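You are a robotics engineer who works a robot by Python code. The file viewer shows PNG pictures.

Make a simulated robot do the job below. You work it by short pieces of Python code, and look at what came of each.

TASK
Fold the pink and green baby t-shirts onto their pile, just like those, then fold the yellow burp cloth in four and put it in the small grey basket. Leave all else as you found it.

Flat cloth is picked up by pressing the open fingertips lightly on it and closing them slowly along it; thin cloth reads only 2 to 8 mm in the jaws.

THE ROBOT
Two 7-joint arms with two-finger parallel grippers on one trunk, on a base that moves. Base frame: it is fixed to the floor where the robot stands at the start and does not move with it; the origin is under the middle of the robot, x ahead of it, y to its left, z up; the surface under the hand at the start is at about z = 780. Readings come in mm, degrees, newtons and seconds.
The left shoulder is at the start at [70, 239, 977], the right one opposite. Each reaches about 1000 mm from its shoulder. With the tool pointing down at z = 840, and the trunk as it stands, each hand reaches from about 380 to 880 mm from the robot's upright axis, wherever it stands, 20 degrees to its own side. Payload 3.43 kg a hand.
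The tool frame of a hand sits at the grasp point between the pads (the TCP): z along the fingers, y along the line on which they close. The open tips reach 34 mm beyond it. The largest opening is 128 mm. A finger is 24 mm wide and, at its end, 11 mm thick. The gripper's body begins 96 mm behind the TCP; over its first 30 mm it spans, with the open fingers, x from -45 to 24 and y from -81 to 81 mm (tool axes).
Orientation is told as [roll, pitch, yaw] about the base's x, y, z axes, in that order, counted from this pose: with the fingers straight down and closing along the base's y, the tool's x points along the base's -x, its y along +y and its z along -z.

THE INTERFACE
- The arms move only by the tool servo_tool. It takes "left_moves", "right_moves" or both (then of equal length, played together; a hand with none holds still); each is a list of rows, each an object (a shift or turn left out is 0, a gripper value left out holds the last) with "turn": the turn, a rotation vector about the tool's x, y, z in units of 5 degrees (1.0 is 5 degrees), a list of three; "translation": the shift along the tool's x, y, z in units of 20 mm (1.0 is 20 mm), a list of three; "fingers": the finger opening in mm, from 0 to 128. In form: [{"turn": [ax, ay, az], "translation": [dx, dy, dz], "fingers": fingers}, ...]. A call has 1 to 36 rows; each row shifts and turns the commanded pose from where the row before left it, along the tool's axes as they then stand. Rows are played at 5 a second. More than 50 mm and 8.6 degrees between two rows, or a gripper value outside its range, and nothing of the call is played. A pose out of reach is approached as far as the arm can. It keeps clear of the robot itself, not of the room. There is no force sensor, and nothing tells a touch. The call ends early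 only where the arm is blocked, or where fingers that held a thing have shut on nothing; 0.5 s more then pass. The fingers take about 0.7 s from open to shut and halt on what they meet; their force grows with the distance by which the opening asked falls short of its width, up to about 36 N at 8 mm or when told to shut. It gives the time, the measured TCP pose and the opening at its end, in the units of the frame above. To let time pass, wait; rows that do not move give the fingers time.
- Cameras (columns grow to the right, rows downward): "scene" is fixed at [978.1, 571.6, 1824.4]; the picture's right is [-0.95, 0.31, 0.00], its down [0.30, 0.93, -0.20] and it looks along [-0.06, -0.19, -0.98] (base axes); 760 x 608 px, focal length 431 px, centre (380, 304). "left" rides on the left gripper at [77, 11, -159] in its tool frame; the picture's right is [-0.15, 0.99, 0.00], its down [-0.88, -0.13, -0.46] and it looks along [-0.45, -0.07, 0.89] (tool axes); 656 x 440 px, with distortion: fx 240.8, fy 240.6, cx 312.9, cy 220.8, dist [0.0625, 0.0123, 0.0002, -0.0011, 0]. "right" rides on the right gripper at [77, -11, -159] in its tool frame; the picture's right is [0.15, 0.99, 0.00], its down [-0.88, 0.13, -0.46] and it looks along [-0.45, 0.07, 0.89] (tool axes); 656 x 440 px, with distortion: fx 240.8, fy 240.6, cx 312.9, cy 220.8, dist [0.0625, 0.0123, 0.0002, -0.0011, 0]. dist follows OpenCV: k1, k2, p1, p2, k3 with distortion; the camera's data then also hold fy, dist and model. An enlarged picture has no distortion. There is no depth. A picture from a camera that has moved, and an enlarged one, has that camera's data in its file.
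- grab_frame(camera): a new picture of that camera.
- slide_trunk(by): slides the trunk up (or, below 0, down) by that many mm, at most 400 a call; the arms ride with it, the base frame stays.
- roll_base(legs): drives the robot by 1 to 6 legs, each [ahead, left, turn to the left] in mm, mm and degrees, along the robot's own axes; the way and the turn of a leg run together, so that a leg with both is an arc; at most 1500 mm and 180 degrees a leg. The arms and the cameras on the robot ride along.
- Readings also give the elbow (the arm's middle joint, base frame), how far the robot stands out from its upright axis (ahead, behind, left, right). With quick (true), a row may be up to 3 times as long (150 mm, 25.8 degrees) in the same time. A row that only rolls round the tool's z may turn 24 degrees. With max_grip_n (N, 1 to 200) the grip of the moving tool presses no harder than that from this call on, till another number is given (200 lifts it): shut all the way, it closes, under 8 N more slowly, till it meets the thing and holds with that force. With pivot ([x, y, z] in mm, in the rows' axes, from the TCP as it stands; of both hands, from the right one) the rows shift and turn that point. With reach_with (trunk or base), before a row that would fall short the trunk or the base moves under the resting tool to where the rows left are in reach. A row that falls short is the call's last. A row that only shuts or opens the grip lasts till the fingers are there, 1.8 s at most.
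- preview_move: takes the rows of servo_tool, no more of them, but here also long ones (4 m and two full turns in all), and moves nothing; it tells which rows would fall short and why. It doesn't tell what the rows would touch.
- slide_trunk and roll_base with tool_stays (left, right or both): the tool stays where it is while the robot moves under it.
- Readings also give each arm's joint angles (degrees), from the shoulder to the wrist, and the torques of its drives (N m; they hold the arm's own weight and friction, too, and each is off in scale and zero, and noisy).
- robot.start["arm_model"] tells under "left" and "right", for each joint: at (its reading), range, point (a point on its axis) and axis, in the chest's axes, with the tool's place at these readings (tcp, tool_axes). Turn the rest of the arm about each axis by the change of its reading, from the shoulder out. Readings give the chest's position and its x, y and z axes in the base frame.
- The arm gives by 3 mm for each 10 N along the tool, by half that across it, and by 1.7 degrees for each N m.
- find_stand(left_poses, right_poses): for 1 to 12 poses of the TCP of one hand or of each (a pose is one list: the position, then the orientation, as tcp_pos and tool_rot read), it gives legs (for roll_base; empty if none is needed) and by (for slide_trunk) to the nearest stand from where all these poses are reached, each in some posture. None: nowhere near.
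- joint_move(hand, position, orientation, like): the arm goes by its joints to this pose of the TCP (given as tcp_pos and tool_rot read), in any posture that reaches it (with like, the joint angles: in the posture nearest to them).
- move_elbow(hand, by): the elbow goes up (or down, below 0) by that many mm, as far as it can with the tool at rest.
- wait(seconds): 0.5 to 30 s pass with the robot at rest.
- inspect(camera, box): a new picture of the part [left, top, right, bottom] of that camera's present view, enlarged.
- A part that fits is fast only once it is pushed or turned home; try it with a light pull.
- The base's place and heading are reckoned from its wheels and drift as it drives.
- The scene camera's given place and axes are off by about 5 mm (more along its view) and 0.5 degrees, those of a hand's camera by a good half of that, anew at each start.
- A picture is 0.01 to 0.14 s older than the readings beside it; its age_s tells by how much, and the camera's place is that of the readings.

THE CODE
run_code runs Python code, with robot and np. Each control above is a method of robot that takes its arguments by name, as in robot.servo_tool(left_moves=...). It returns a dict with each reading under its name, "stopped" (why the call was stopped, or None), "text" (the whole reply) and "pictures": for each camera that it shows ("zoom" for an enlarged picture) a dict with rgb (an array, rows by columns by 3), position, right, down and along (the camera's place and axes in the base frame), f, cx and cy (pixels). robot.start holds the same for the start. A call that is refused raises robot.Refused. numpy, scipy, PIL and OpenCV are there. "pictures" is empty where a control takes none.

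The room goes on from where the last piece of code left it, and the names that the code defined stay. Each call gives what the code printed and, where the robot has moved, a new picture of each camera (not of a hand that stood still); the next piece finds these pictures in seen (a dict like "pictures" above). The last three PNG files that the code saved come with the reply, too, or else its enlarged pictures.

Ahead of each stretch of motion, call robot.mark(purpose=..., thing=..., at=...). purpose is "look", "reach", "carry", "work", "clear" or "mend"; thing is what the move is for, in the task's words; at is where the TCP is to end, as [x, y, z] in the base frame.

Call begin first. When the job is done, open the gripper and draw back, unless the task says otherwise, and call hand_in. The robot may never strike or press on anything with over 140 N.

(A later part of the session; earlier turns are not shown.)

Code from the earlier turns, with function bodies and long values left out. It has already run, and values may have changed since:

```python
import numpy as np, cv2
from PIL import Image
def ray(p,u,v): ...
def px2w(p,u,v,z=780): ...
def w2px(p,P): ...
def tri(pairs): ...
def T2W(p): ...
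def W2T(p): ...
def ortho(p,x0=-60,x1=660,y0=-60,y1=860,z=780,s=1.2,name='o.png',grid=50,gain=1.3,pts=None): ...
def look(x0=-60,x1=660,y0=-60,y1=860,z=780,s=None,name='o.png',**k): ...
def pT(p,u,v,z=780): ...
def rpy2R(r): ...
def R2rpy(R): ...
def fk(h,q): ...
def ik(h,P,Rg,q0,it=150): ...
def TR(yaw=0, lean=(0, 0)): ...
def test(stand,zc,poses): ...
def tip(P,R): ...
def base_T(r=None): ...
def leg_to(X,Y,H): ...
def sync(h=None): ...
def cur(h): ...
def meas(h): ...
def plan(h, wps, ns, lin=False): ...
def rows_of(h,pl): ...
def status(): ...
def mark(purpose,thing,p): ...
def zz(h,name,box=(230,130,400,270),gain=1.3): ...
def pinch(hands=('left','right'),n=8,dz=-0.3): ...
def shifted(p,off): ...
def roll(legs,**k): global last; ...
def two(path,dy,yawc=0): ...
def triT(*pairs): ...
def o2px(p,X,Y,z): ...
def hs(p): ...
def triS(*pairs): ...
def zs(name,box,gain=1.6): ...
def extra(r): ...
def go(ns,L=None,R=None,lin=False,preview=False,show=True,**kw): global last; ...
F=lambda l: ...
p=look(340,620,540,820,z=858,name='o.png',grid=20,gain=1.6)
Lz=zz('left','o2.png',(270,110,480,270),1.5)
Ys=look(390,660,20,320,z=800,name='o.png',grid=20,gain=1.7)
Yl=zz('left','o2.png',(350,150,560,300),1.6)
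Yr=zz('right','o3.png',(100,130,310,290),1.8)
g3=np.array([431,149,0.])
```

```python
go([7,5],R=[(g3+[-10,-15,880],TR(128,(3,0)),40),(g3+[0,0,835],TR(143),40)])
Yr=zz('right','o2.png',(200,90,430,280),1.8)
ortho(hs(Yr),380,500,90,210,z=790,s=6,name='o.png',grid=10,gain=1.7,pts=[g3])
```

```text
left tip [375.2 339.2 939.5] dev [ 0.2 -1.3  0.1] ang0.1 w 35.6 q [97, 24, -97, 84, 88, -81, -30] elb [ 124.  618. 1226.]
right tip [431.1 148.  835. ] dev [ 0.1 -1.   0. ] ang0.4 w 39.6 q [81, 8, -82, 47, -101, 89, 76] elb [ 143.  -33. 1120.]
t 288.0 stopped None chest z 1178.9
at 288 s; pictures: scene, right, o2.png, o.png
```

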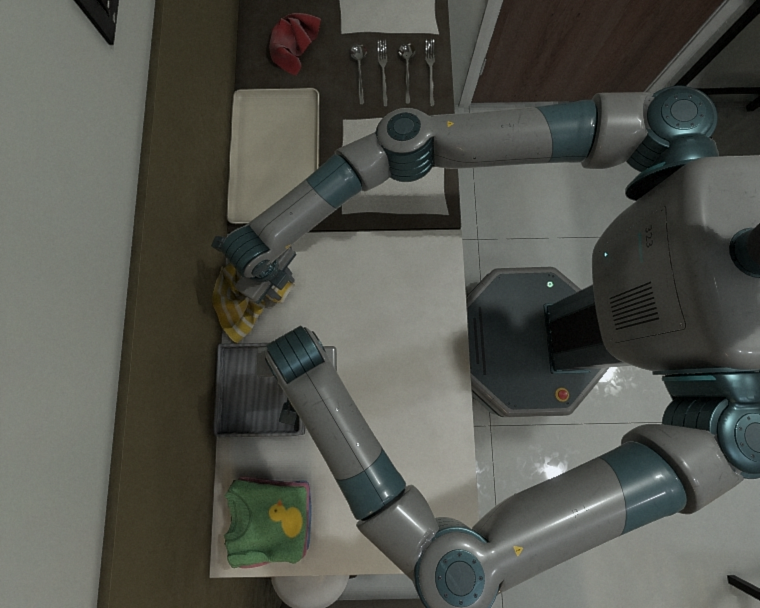

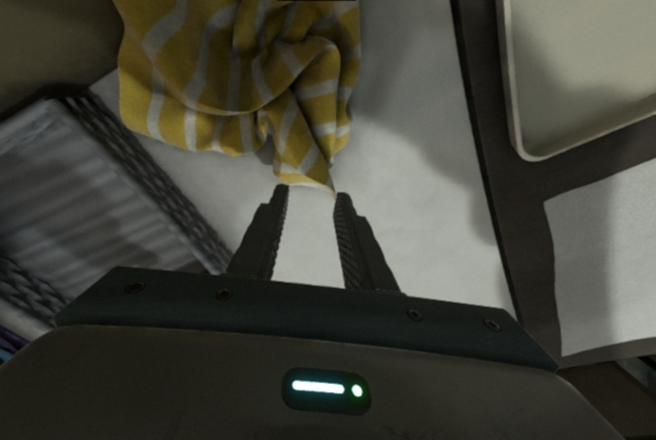

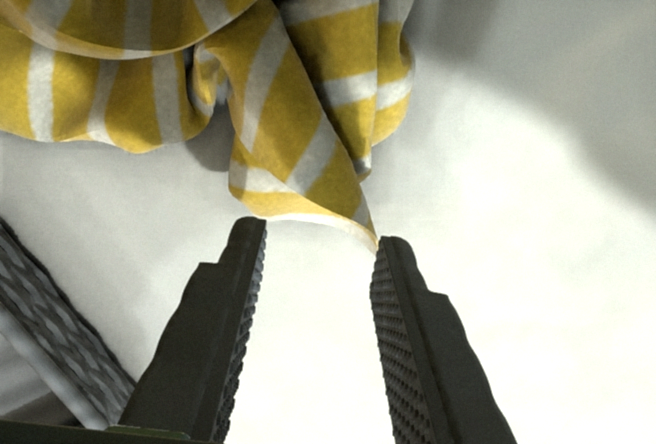

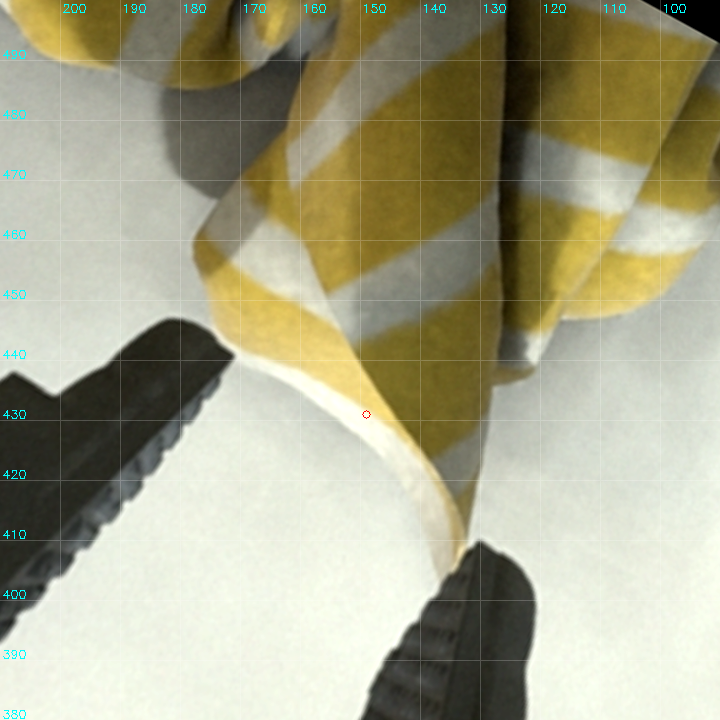

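```python
mark('reach','yellow burp cloth',[426,141,782])
go([4,3],R=[([426,141,800],TR(148),48),([426,141,780.8],TR(148),48)])
mark('work','yellow burp cloth',[426,141,782])
pinch(('right',),n=8,dz=0)
Yr=zz('right','o2.png',(200,90,430,280),1.5)
```

```text
left tip [375.1 339.1 939.6] dev [ 0.1 -1.3  0.2] ang0.1 w 35.6 q [97, 24, -97, 84, 88, -81, -30] elb [ 124.  618. 1226.]
right tip [426.  139.9 782.7] dev [-0.  -1.1  1.9] ang0.2 w 47.6 q [78, 8, -83, 47, -102, 85, 70] elb [ 137.  -37. 1092.]
t 289.6 stopped None chest z 1178.9
left tip [375.1 339.1 939.6] dev [ 0.1 -1.3  0.2] ang0.1 w 35.6 q [97, 24, -97, 84, 88, -81, -30] elb [ 124.  618. 1225.]
right tip [425.9 139.6 782.8] dev [-0.1 -1.4  2. ] ang0.5 w 8.8 q [78, 9, -83, 48, -102, 85, 70] elb [ 137.  -40. 1091.]
t 297.5 stopped None chest z 1178.9
at 298 s; pictures: scene, right, o2.png
```

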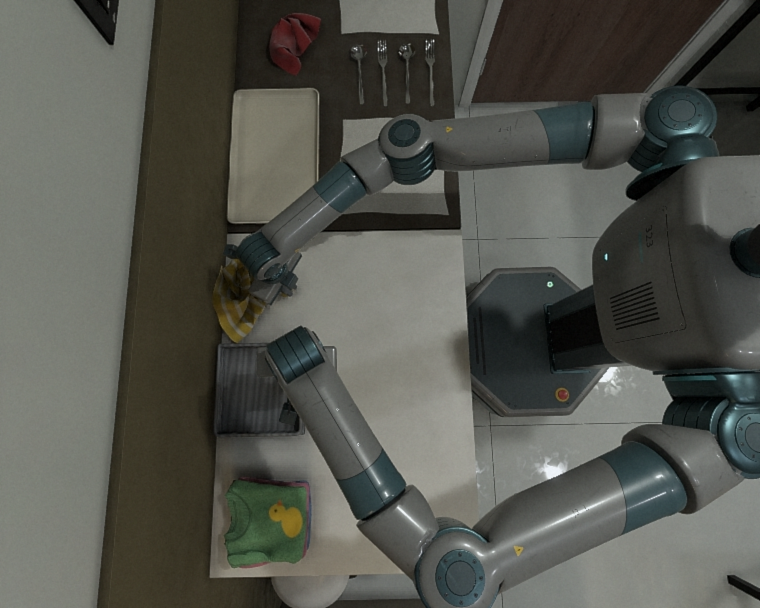

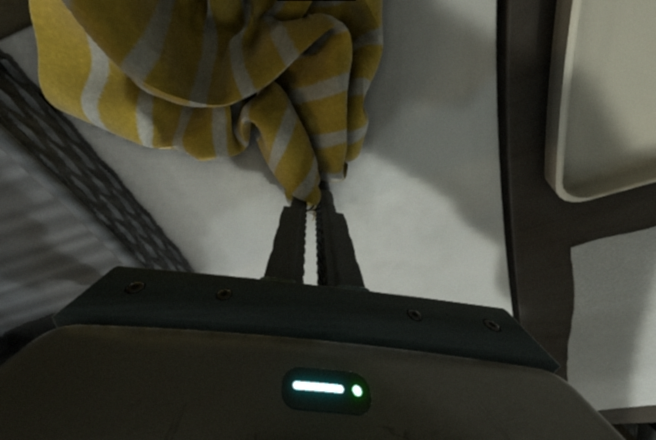

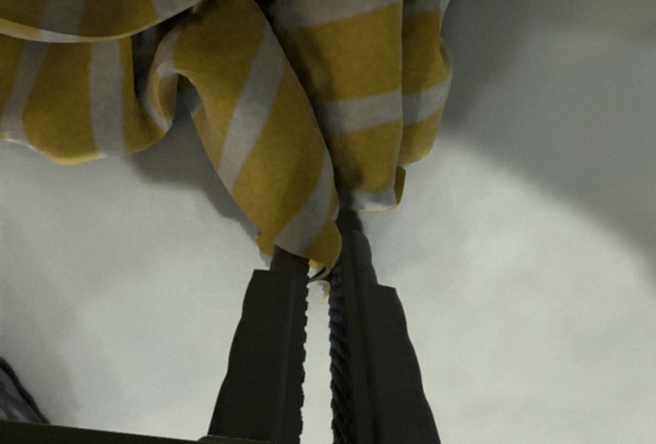

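```python
mark('work','yellow burp cloth',[110,90,930])
go([5,7,8],R=[([395,138,855],TR(152),None),([260,115,920],TR(170),None),([110,90,930],TR(190),None)],L=[([370,345,940],None,None),([340,370,935],TR(-90,(5,0)),None),([310,385,930],TR(-90),None)])
p=look(0,620,-20,420,z=790,name='o.png',grid=20,gain=1.6)
```

```text
left tip [310.2 383.1 929.9] dev [ 0.2 -1.9 -0.1] ang0.3 w 35.6 q [96, 30, -96, 90, 95, -87, -30] elb [ 107.  661. 1217.]
right tip [109.7  89.  929.5] dev [-0.3 -1.  -0.5] ang0.4 w 7.6 q [83, 37, -77, 128, -89, 100, 80] elb [  76. -239. 1143.]
t 302.7 stopped None chest z 1178.9
at 303 s; pictures: scene, right, left, o.png
```

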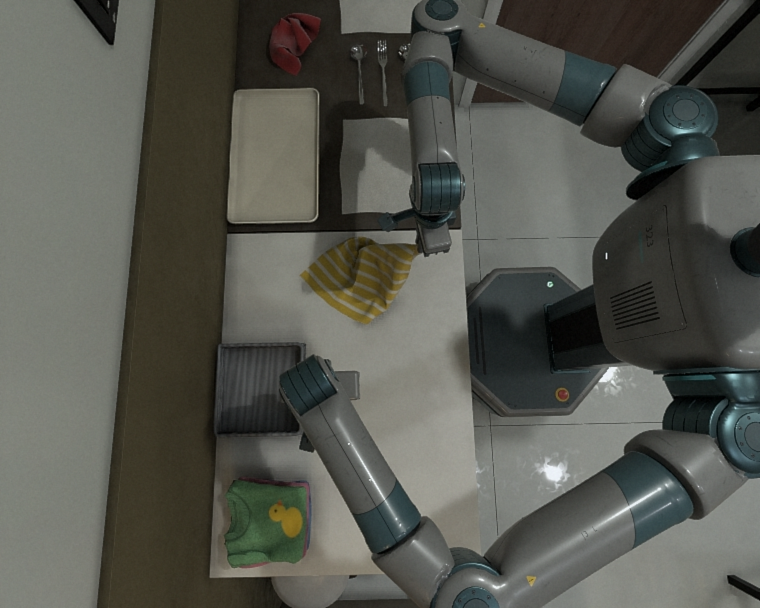

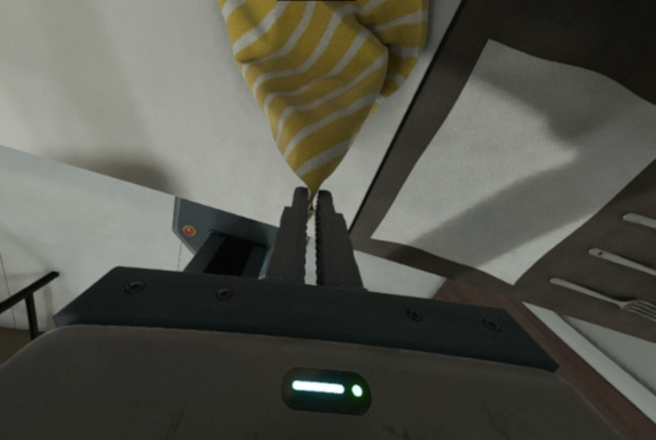

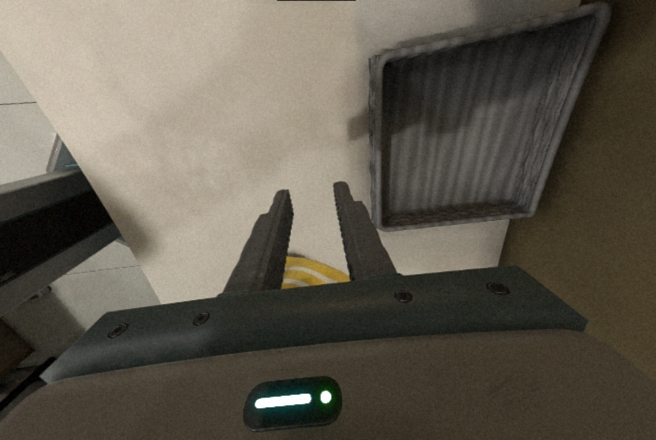

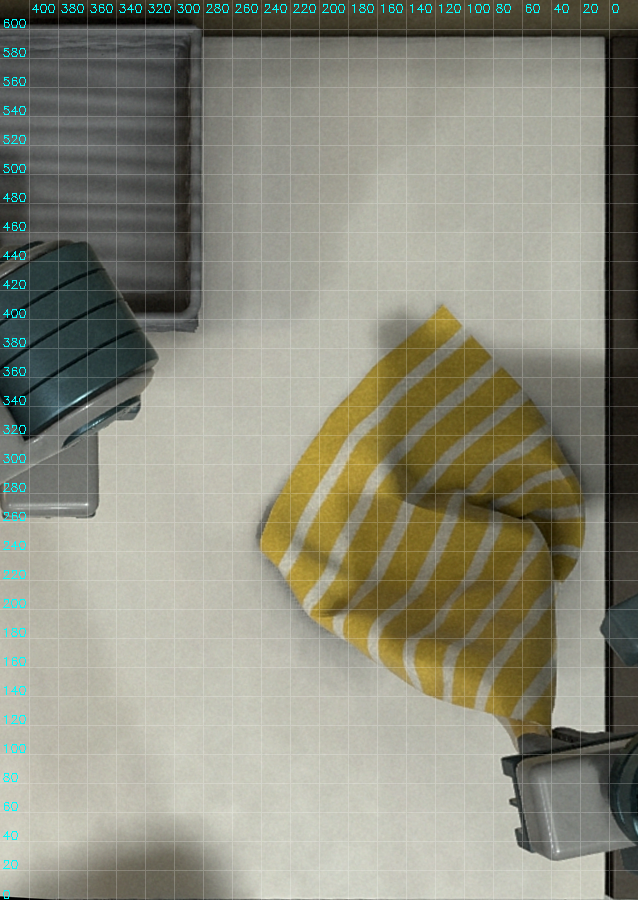

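```python
g1=np.array([252,214,0.])
mark('reach','yellow burp cloth',[252,214,820])
go([7,4],L=[(g1+[8,35,865],TR(-115),30),(g1+[0,0,822],TR(-121),28)])
Yl=zz('left','o2.png',(200,110,430,280),1.3)
a=ortho(hs(Yl),190,320,160,280,z=783,s=4.5,name=None,grid=10,gain=1.2,pts=[g1]);b=ortho(p,190,320,160,280,z=783,s=4.5,name=None,grid=10,gain=1.5,pts=[g1])
Image.fromarray(np.hstack([a,b])).save('o.png')
```

```text
left tip [251.7 213.4 822.1] dev [-0.3 -0.6  0.1] ang0.4 w 26.8 q [88, 13, -100, 90, 87, -80, -43] elb [ 146.  535. 1155.]
right tip [109.8  88.  929.5] dev [-0.2 -2.  -0.5] ang0.4 w 7.6 q [83, 37, -77, 129, -89, 100, 80] elb [  76. -239. 1143.]
t 306.0 stopped None chest z 1179.0
at 306 s; pictures: scene, left, o2.png, o.png
```

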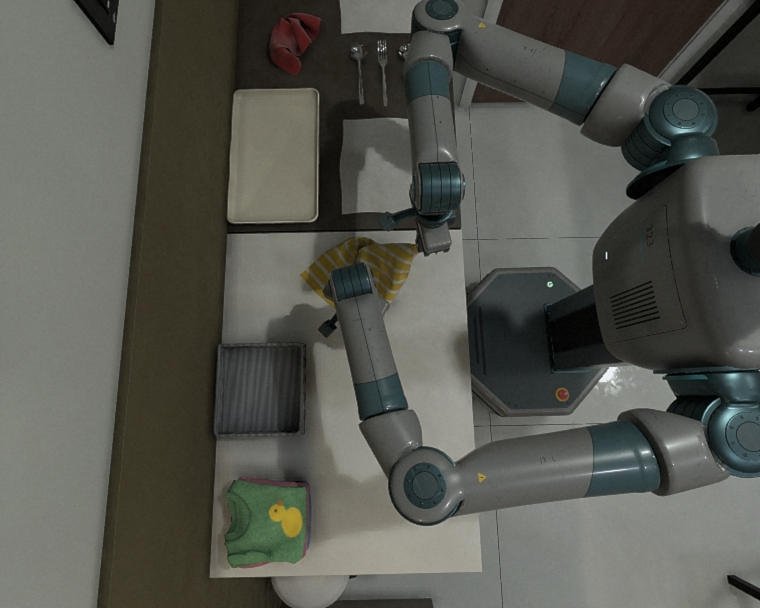

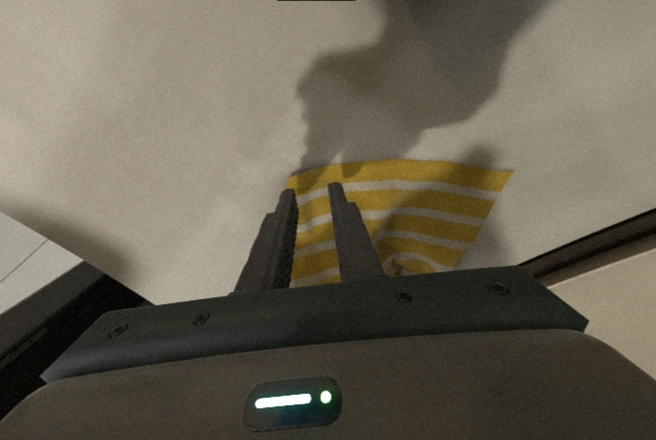

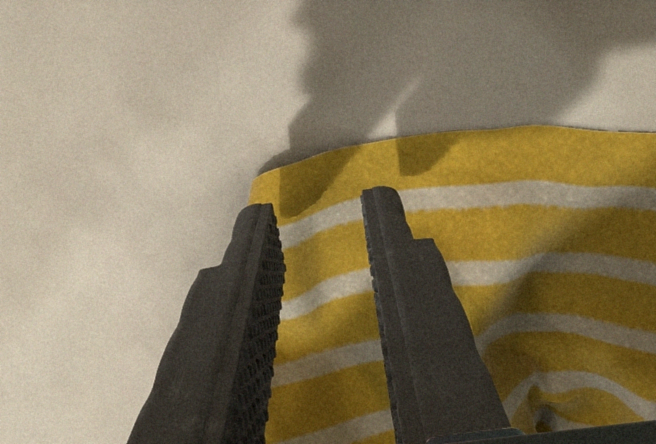

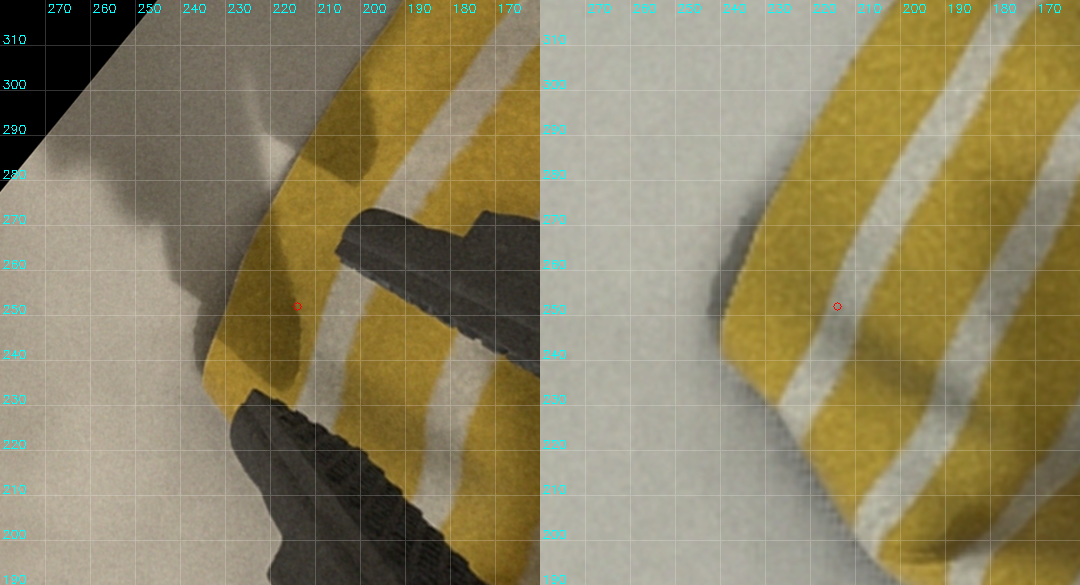

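```python
OFF=np.array([-6.,0.,0.])
mark('reach','yellow burp cloth',[253,218,781])
go([3,3],L=[([253,218.5,797],TR(-117),28),([253,218.5,780.3],TR(-117),28)])
mark('work','yellow burp cloth',[253,218,781])
pinch(('left',),n=7,dz=-0.2)
Yl=zz('left','o2.png',(200,110,430,280),1.3)
```

```text
left tip [253.  217.7 782.4] dev [ 0.  -0.8  2.1] ang0.1 w 26.8 q [85, 12, -102, 89, 85, -77, -39] elb [ 145.  533. 1134.]
right tip [115.4  93.1 929.7] dev [-0.6 -1.9 -0.3] ang0.4 w 7.6 q [83, 37, -77, 128, -89, 100, 80] elb [  76. -239. 1142.]
t 307.6 stopped None chest z 1178.0
left tip [253.3 217.9 782.4] dev [ 0.3 -0.6  2.3] ang0.2 w 0.0 q [85, 12, -102, 89, 85, -77, -39] elb [ 145.  533. 1133.]
right tip [115.6  93.  929.6] dev [-0.4 -2.  -0.4] ang0.4 w 7.6 q [83, 37, -77, 128, -89, 100, 80] elb [  76. -239. 1142.]
t 310.6 stopped None chest z 1177.9
at 311 s; pictures: scene, left, o2.png
```

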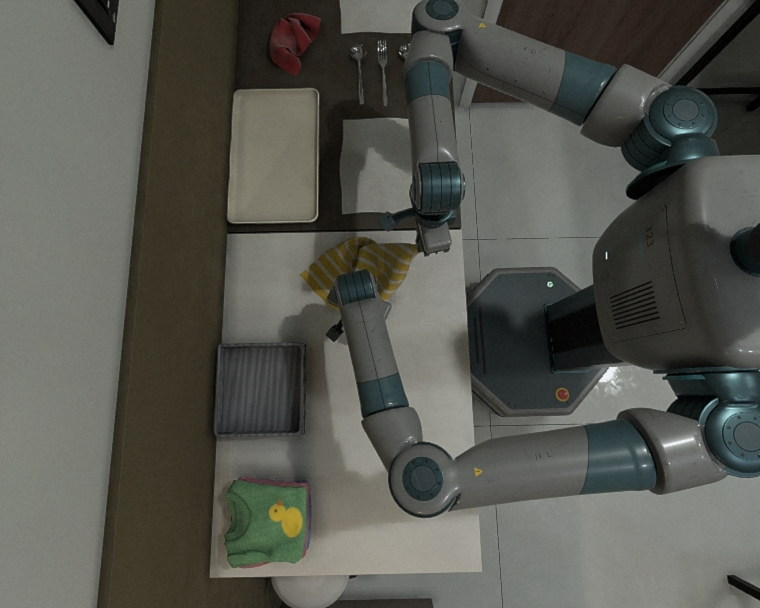

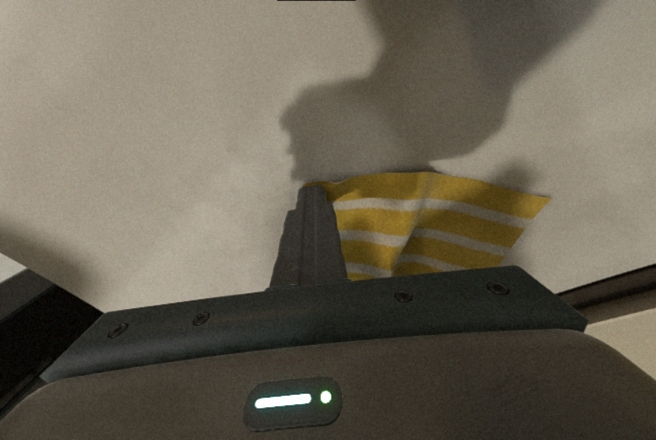

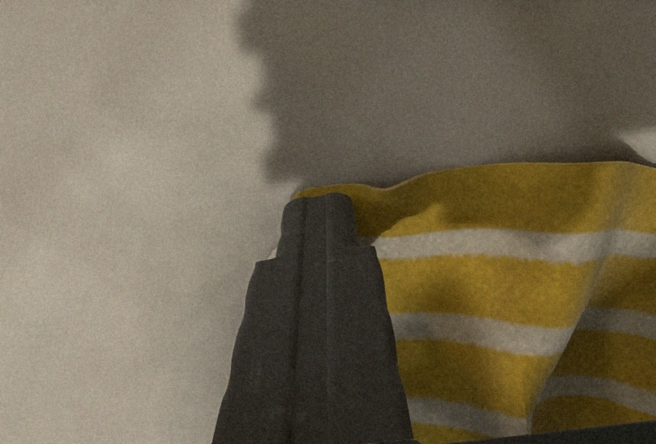

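```python
mark('mend','yellow burp cloth',[263,213,780])
go([2,4],L=[([253,218.5,794],None,0),([263,213.5,802],None,50)])
Yl=zz('left','o2.png',(200,110,430,280),1.3)
a=ortho(hs(Yl),190,320,160,280,z=783,s=4.5,name='o.png',grid=10,gain=1.2,pts=[(263,213.5)])
```

```text
left tip [262.4 212.9 802.3] dev [-0.6 -0.6  0.3] ang0.2 w 50.4 q [86, 12, -100, 88, 86, -79, -40] elb [ 146.  527. 1144.]
right tip [115.8  92.9 929.5] dev [-0.2 -2.1 -0.5] ang0.4 w 7.6 q [83, 37, -77, 129, -89, 100, 80] elb [  76. -239. 1142.]
t 312.2 stopped None chest z 1177.9
at 312 s; pictures: scene, left, o2.png, o.png
```

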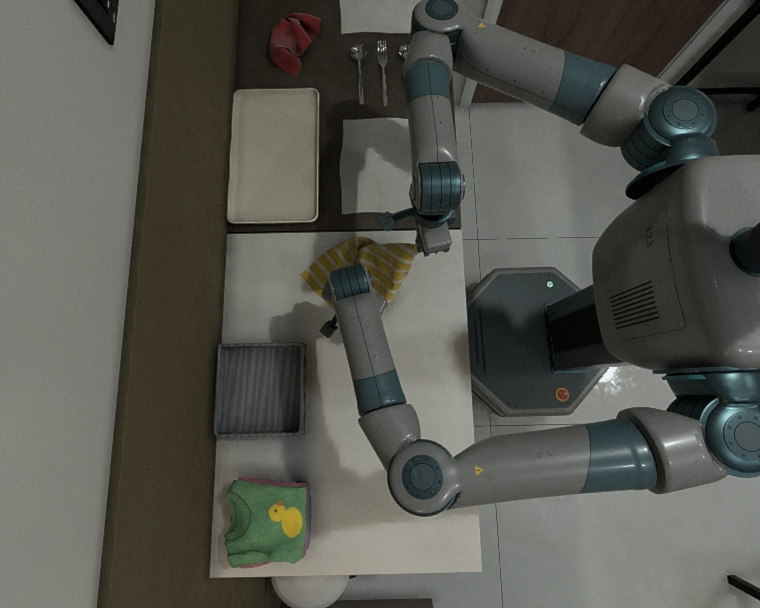

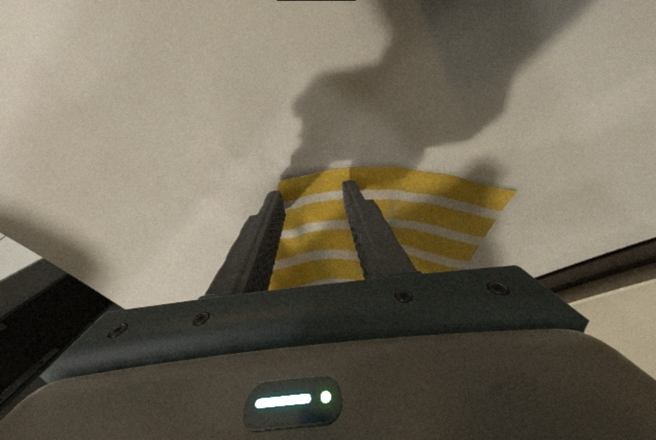

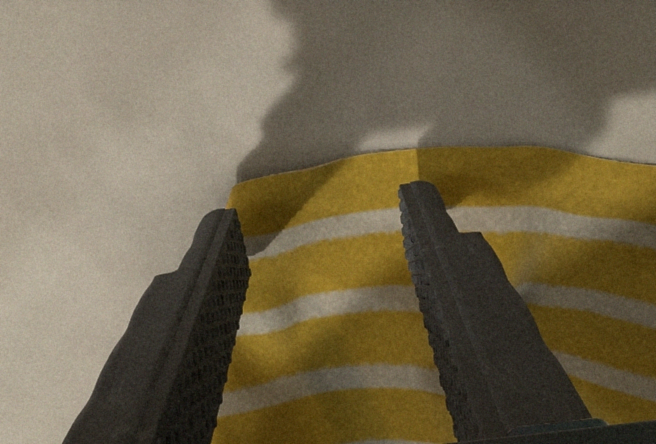

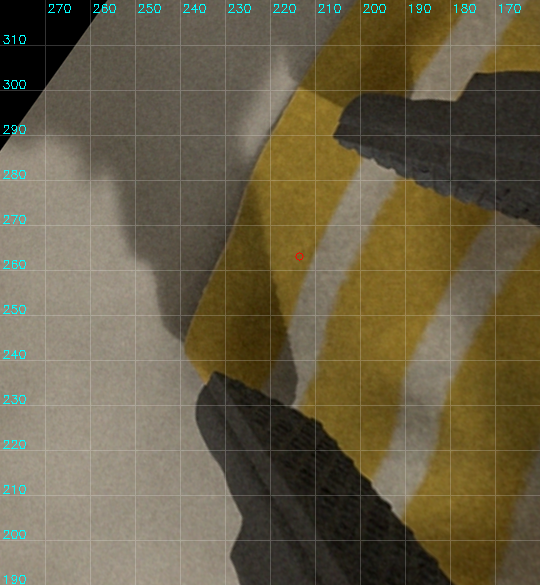

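```python
go([4],L=[([265,214.5,780],TR(-115),None)])
pinch(('left',),n=11,dz=-0.2)
Yl=zz('left','o2.png',(200,110,430,280),1.3)
```

```text
left tip [264.8 213.8 782.3] dev [-0.2 -0.7  2.3] ang0.3 w 50.4 q [84, 11, -101, 86, 85, -78, -39] elb [ 145.  524. 1130.]
right tip [115.3  93.  929.8] dev [-0.7 -2.  -0.2] ang0.4 w 7.6 q [83, 37, -77, 128, -89, 100, 80] elb [  76. -239. 1142.]
t 313.4 stopped None chest z 1178.0
left tip [265.3 213.5 783.7] dev [ 0.3 -1.   3.9] ang0.3 w 6.0 q [84, 11, -101, 86, 85, -78, -39] elb [ 145.  524. 1131.]
right tip [115.4  93.  929.6] dev [-0.6 -2.  -0.4] ang0.4 w 7.6 q [83, 37, -77, 128, -89, 100, 80] elb [  76. -239. 1142.]
t 317.1 stopped None chest z 1177.9
at 317 s; pictures: scene, left, o2.png
```

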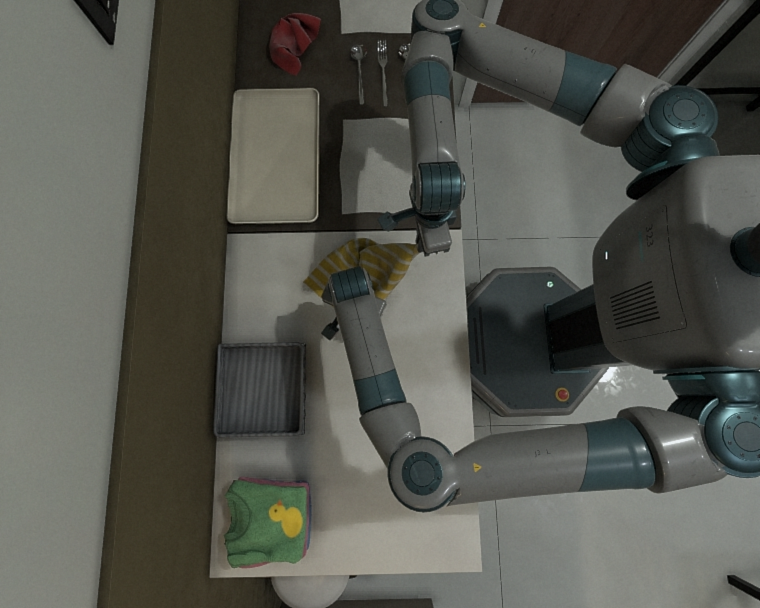

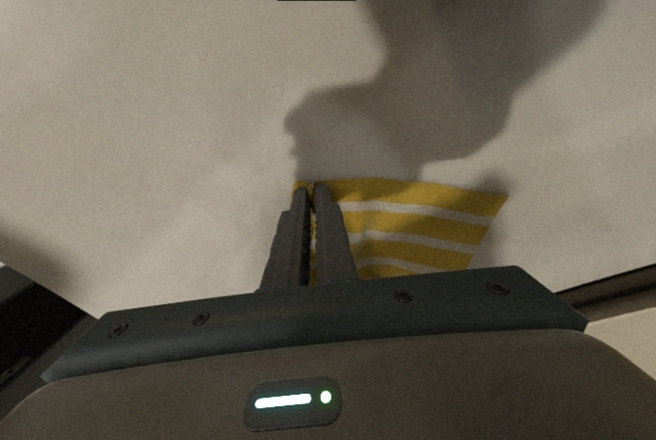

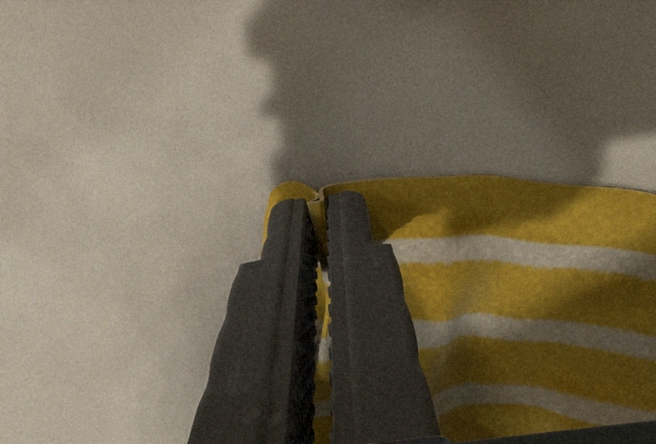

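```python
mark('work','yellow burp cloth',[330,390,1080])
go([6,6,7],L=[([280,262,900],TR(-108),None),([310,340,1010],TR(-96,(5,0)),None),([330,390,1080],TR(-90,(10,0)),None)],
 R=[([140,90,965],TR(215),None),([230,118,1030],TR(245,(5,0)),None),([330,145,1080],TR(270,(10,0)),None)])
zs('o.png',(250,220,400,420));Lz=zz('left','o2.png',(200,100,450,300),1.4);Rz=zz('right','o3.png',(180,0,480,260),1.5)
```

```text
left tip [ 329.9  388.4 1080.5] dev [-0.1 -1.6  0.5] ang0.3 w 2.8 q [108, 31, -92, 92, 97, -92, -29] elb [  86.  666. 1300.]
right tip [ 329.2  142.7 1079.8] dev [-0.8 -2.3 -0.2] ang0.2 w 2.4 q [101, 23, -80, 89, -90, 100, -24] elb [ 116. -145. 1261.]
t 322.3 stopped None chest z 1179.2
at 323 s; pictures: scene, right, left, o.png, o2.png, o3.png
```

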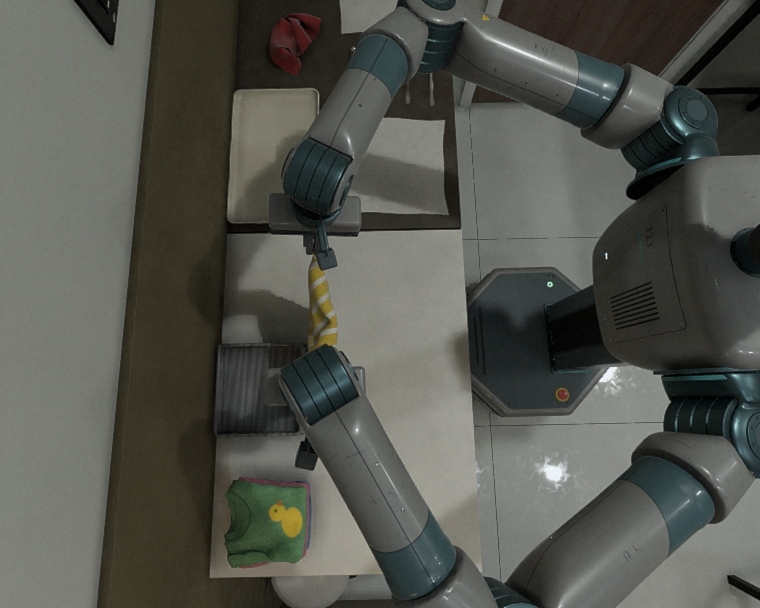

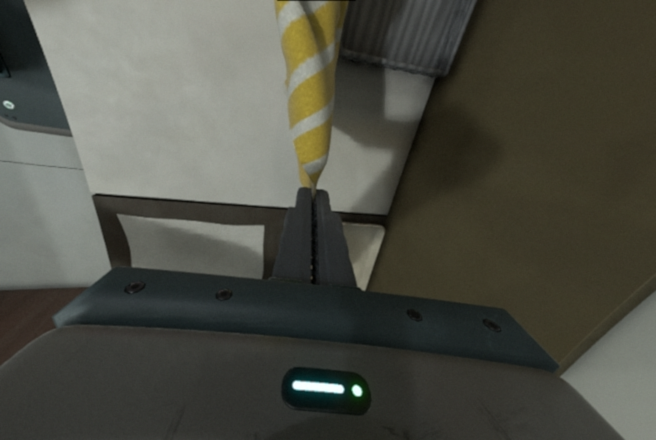

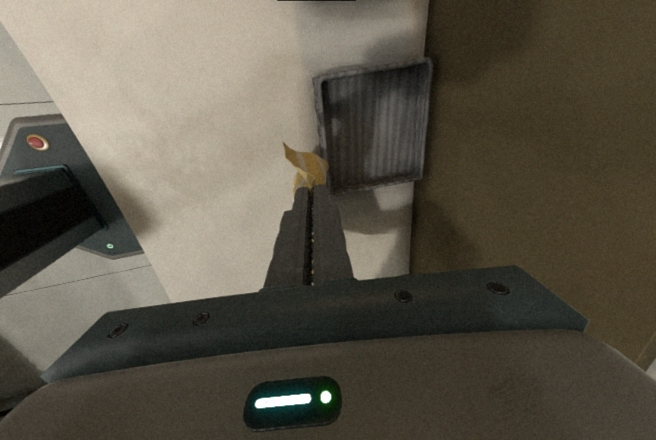

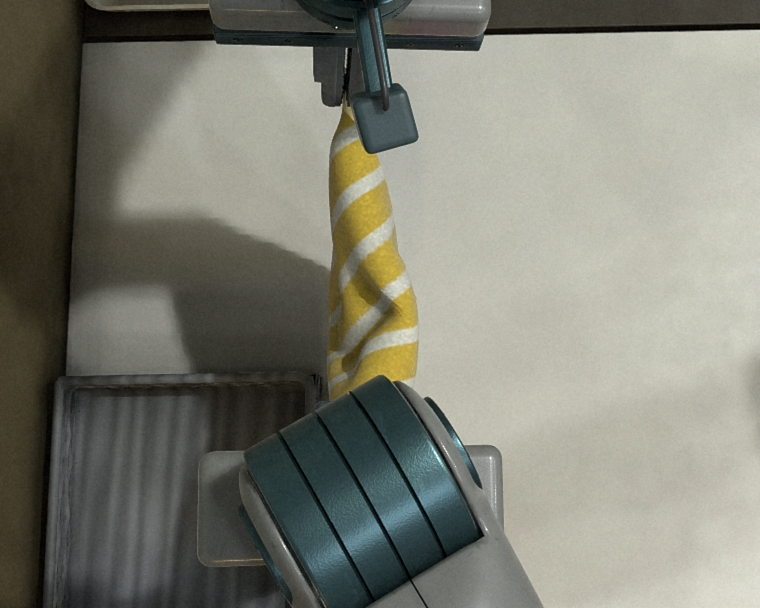

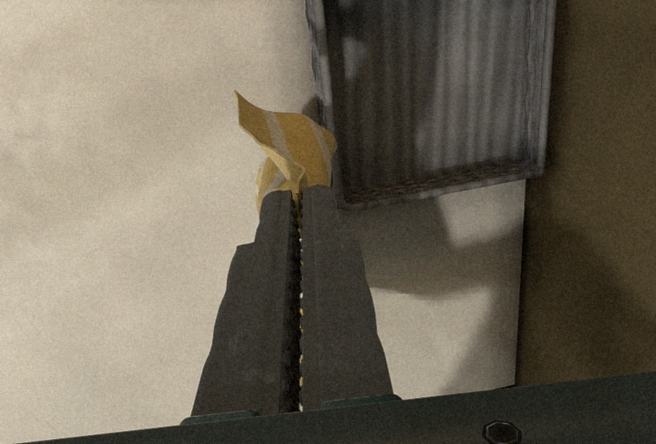

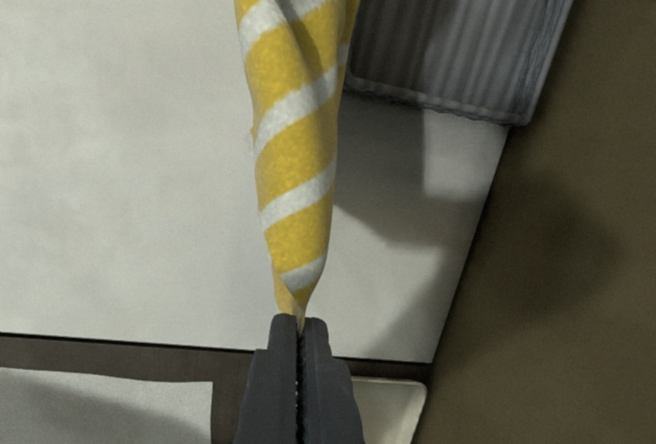

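```python
mark('work','yellow burp cloth',[70,392,800])
path=[(352,1045,10),(305,1005,10),(225,940,10),(135,862,10),(65,802,10)]
go([4,4,4,5,5],L=[([x,392,z],TR(-90,(l,0)),None) for x,z,l in path],R=[([x,141,z],TR(270,(l,0)),None) for x,z,l in path])
p=look(0,420,60,480,z=785,name='o.png',grid=20,gain=1.6);Lz=zz('left','o2.png',(250,100,520,300),1.4);Rz=zz('right','o3.png',(230,0,620,260),1.5)
```

```text
left tip [ 64.8 390.6 802.2] dev [-0.2 -1.4  0.2] ang0.3 w 2.8 q [83, 39, -107, 142, 60, -85, 18] elb [  74.  716. 1130.]
right tip [ 64.4 139.  801.9] dev [-0.6 -2.  -0.1] ang0.4 w 2.4 q [74, 30, -96, 139, -119, 94, 18] elb [  88. -191. 1072.]
t 327.8 stopped None chest z 1182.3
at 328 s; pictures: scene, right, left, o.png, o2.png, o3.png
```

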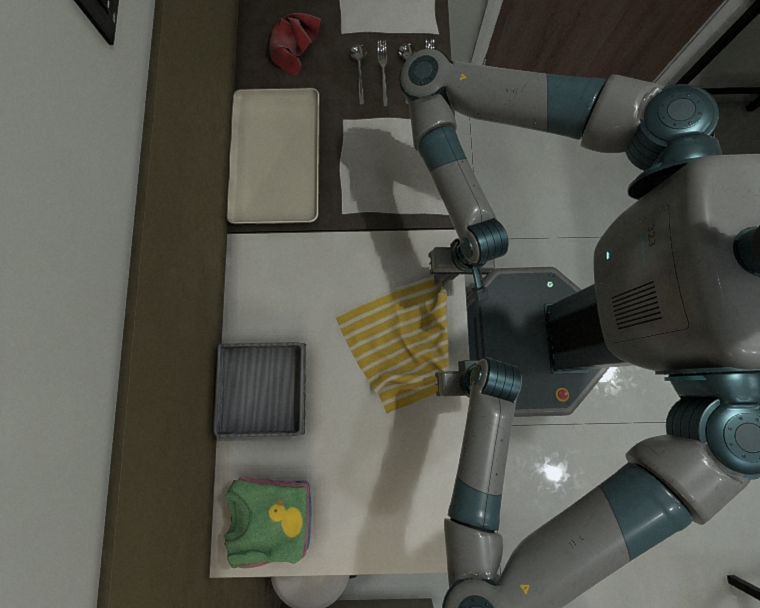

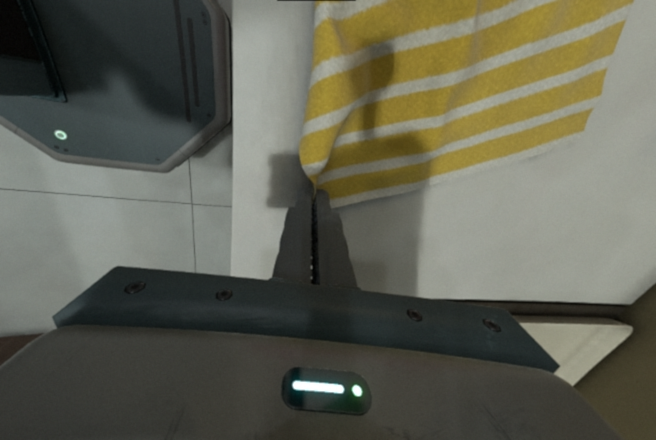

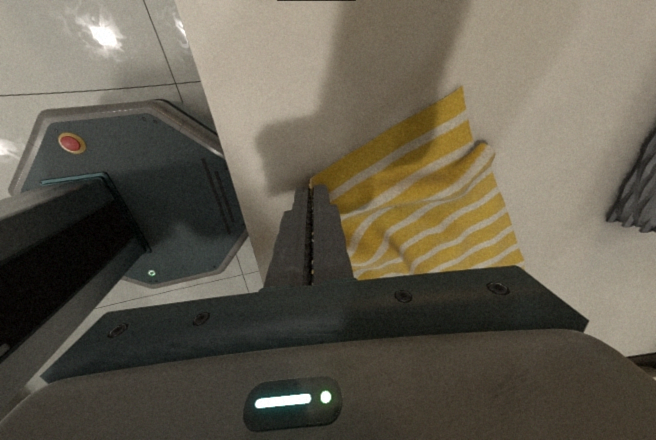

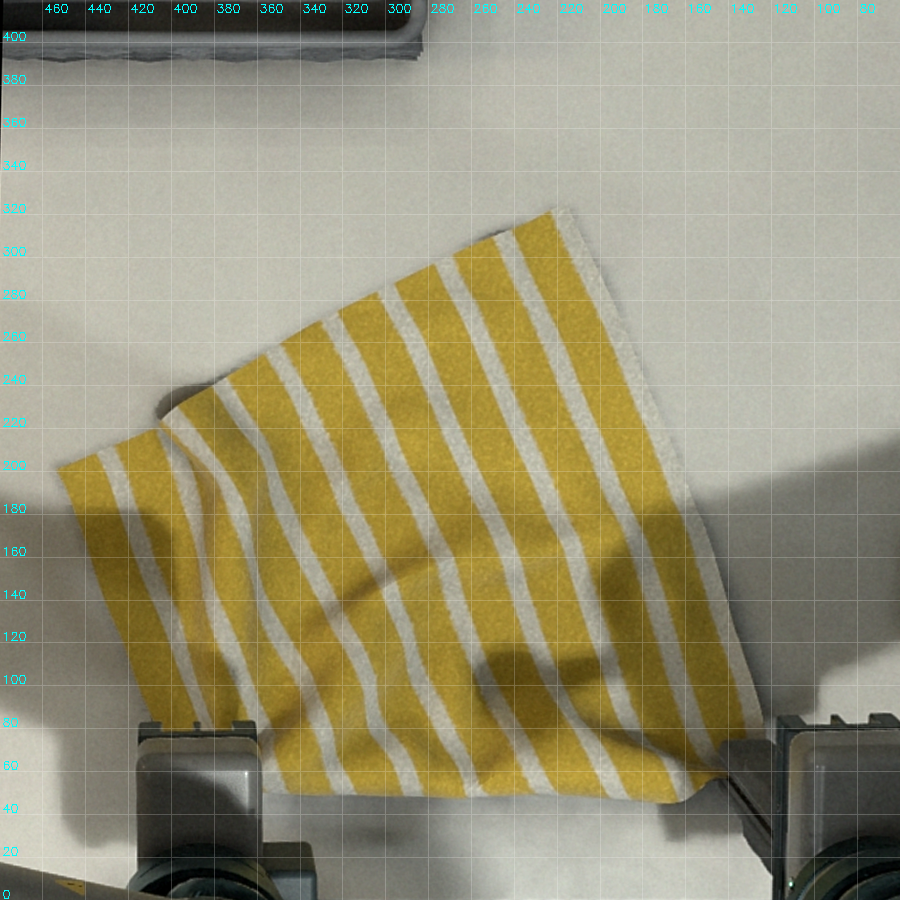

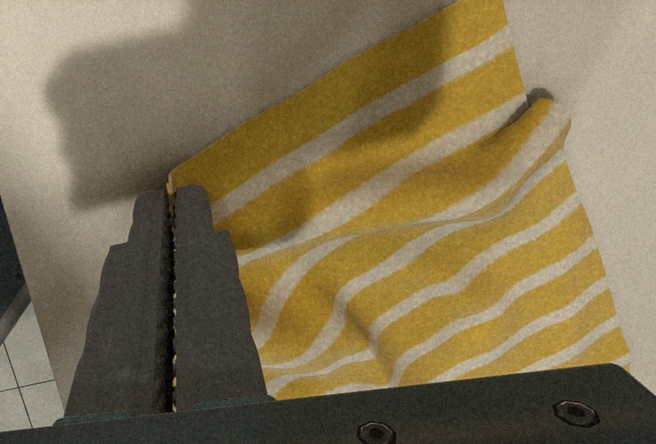

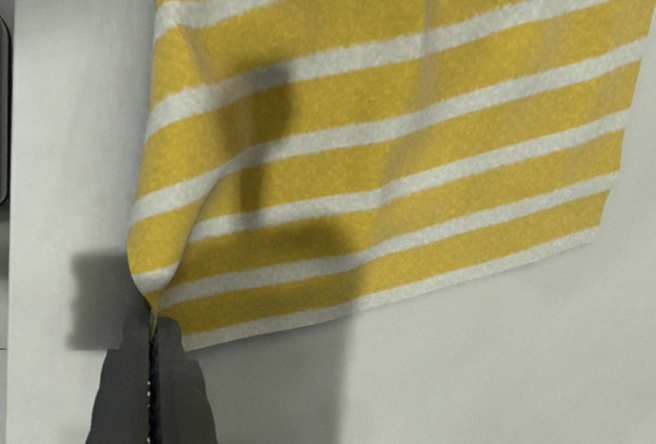

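```python
mark('clear','yellow burp cloth',[70,395,845])
go([3,3],L=[([68,392,802],None,30),([75,396,845],TR(-88,(6,0)),36)],R=[([68,141,802],None,30),([75,138,845],TR(272,(6,0)),36)])
mark('reach','yellow burp cloth',[184,428,820])
gL=np.array([183.7,428.4,0]);gR=np.array([291,215.2,0])
go([6,4],L=[([160,424,850],TR(-70),36),(gL+[0,0,818],TR(-63.3),36)],R=[([245,195,855],TR(290),36),(gR+[0,0,818],TR(296.7),36)])
p=look(0,420,60,480,z=782,name='o.png',grid=20,gain=1.6)
Lz=zz('left','o2.png',(200,110,430,280),1.3);Rz=zz('right','o2.png',(200,90,430,260),1.3)
a=ortho(hs(Lz),130,250,380,490,z=781,s=4,name=None,grid=20,gain=1.2,pts=[gL]);b=ortho(hs(Rz),230,350,160,270,z=781,s=4,name=None,grid=20,gain=1.3,pts=[gR])
Image.fromarray(np.hstack([a,b])).save('o2.png')
```

```text
left tip [ 74.3 395.2 844.5] dev [-0.7 -0.8 -0.5] ang0.3 w 34.4 q [90, 40, -104, 141, 73, -83, 14] elb [  70.  726. 1171.]
right tip [ 74.6 135.9 845.2] dev [-0.4 -2.1  0.2] ang0.2 w 34.4 q [80, 31, -92, 137, -107, 93, 13] elb [  96. -199. 1114.]
t 329.9 stopped None chest z 1178.0
left tip [183.1 427.1 817.4] dev [-0.6 -1.3 -0.6] ang0.1 w 34.4 q [87, 42, -102, 117, 82, -79, 13] elb [  61.  738. 1160.]
right tip [290.1 214.1 817.8] dev [-0.9 -1.1 -0.2] ang0.2 w 34.4 q [81, 16, -91, 86, -98, 86, -47] elb [ 134.  -92. 1118.]
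t 332.5 stopped None chest z 1181.7
at 333 s; pictures: scene, right, left, o.png, o2.png
```

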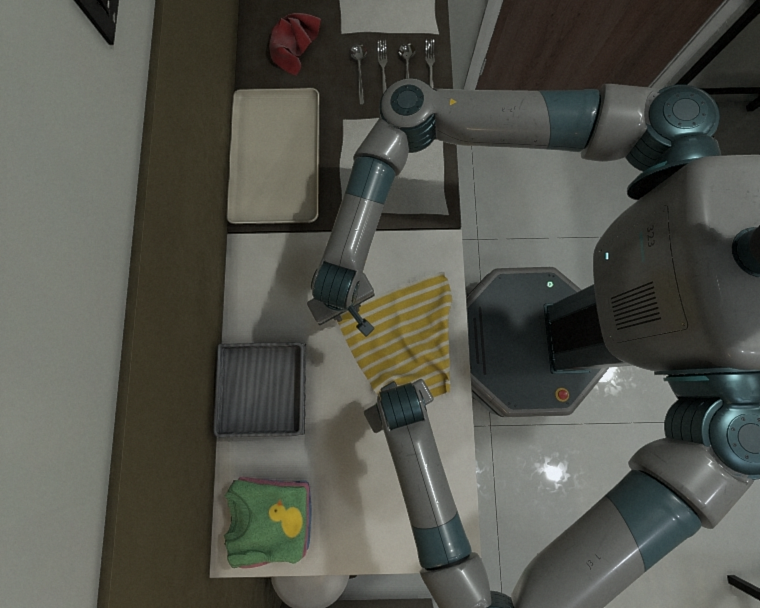

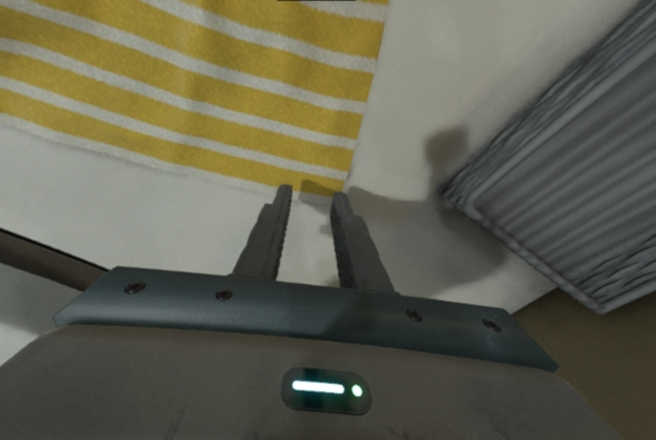

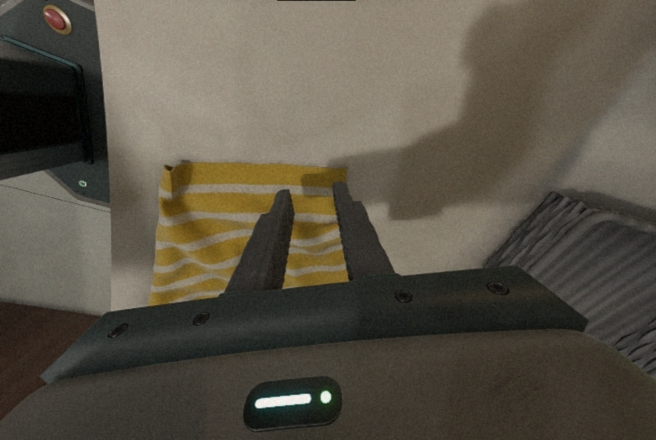

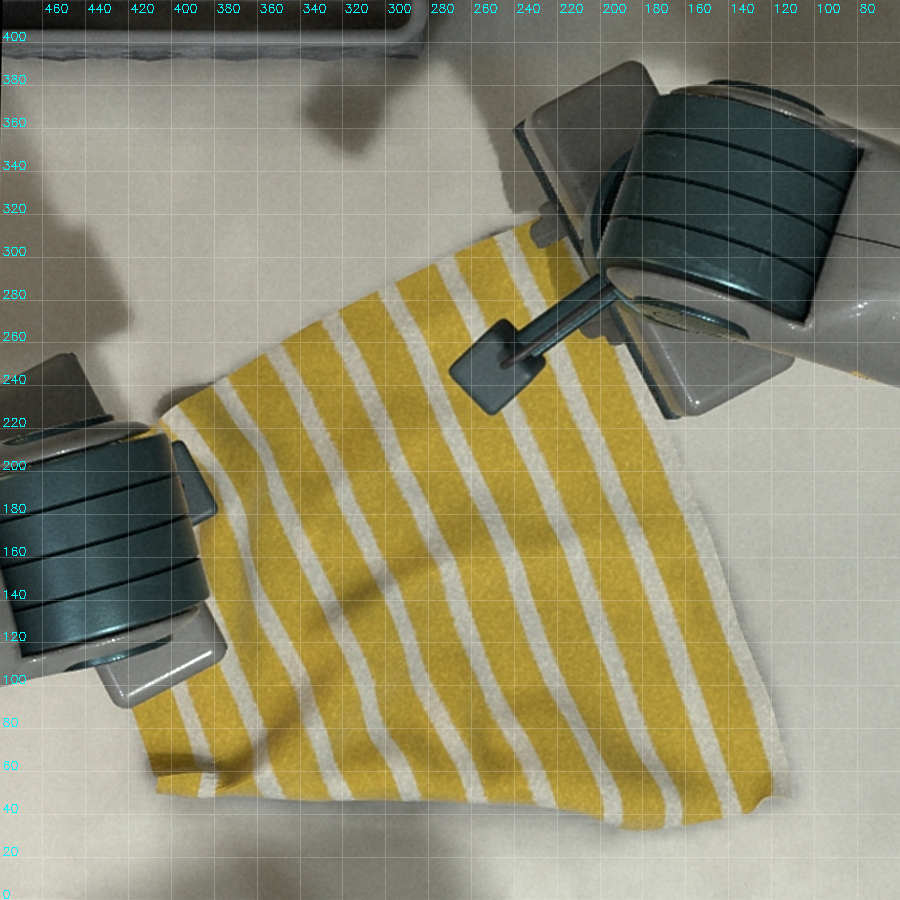

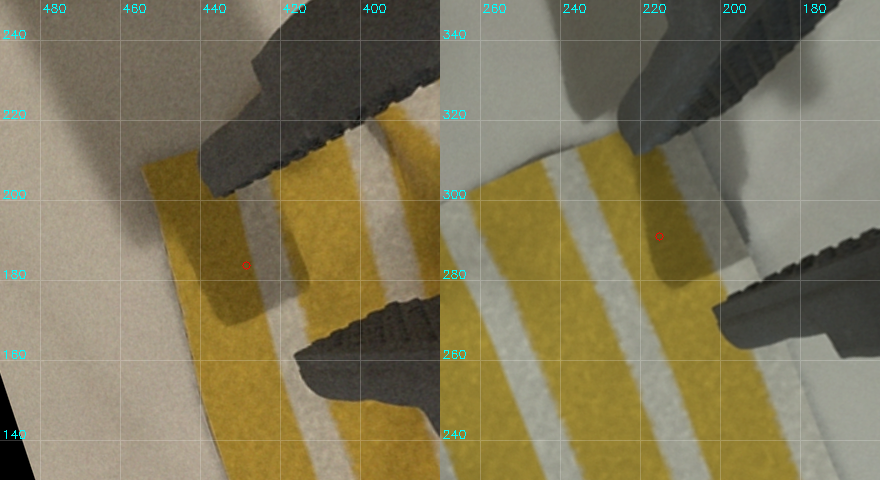

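```python
mark('reach','yellow burp cloth',[186,433,780])
go([3,3],L=[([186,433,795],TR(-71),38),([186,433,779.6],TR(-71),38)],R=[([291,214,795],TR(294),38),([291,214,779.6],TR(294),38)])
mark('work','yellow burp cloth',[186,433,780])
pinch(n=9,dz=-0.2)
Lz=zz('left','o.png',(200,110,430,280),1.3);Rz=zz('right','o2.png',(200,90,430,260),1.3)
```

```text
left tip [185.3 432.1 781.7] dev [-0.7 -0.9  2.1] ang0.2 w 37.2 q [84, 42, -103, 115, 79, -76, 4] elb [  59.  737. 1140.]
right tip [290.1 213.  782.1] dev [-0.9 -1.   2.5] ang0.1 w 37.2 q [78, 15, -92, 84, -101, 84, -45] elb [ 130.  -88. 1097.]
t 334.1 stopped None chest z 1181.9
left tip [185.5 431.9 781.7] dev [-0.5 -1.1  2.3] ang0.1 w 2.8 q [84, 42, -103, 115, 78, -76, 4] elb [  59.  737. 1140.]
right tip [290.2 212.9 782. ] dev [-0.8 -1.1  2.6] ang0.2 w 2.4 q [78, 15, -92, 84, -101, 84, -45] elb [ 130.  -88. 1097.]
t 341.2 stopped None chest z 1181.7
at 341 s; pictures: scene, right, left, o.png, o2.png
```

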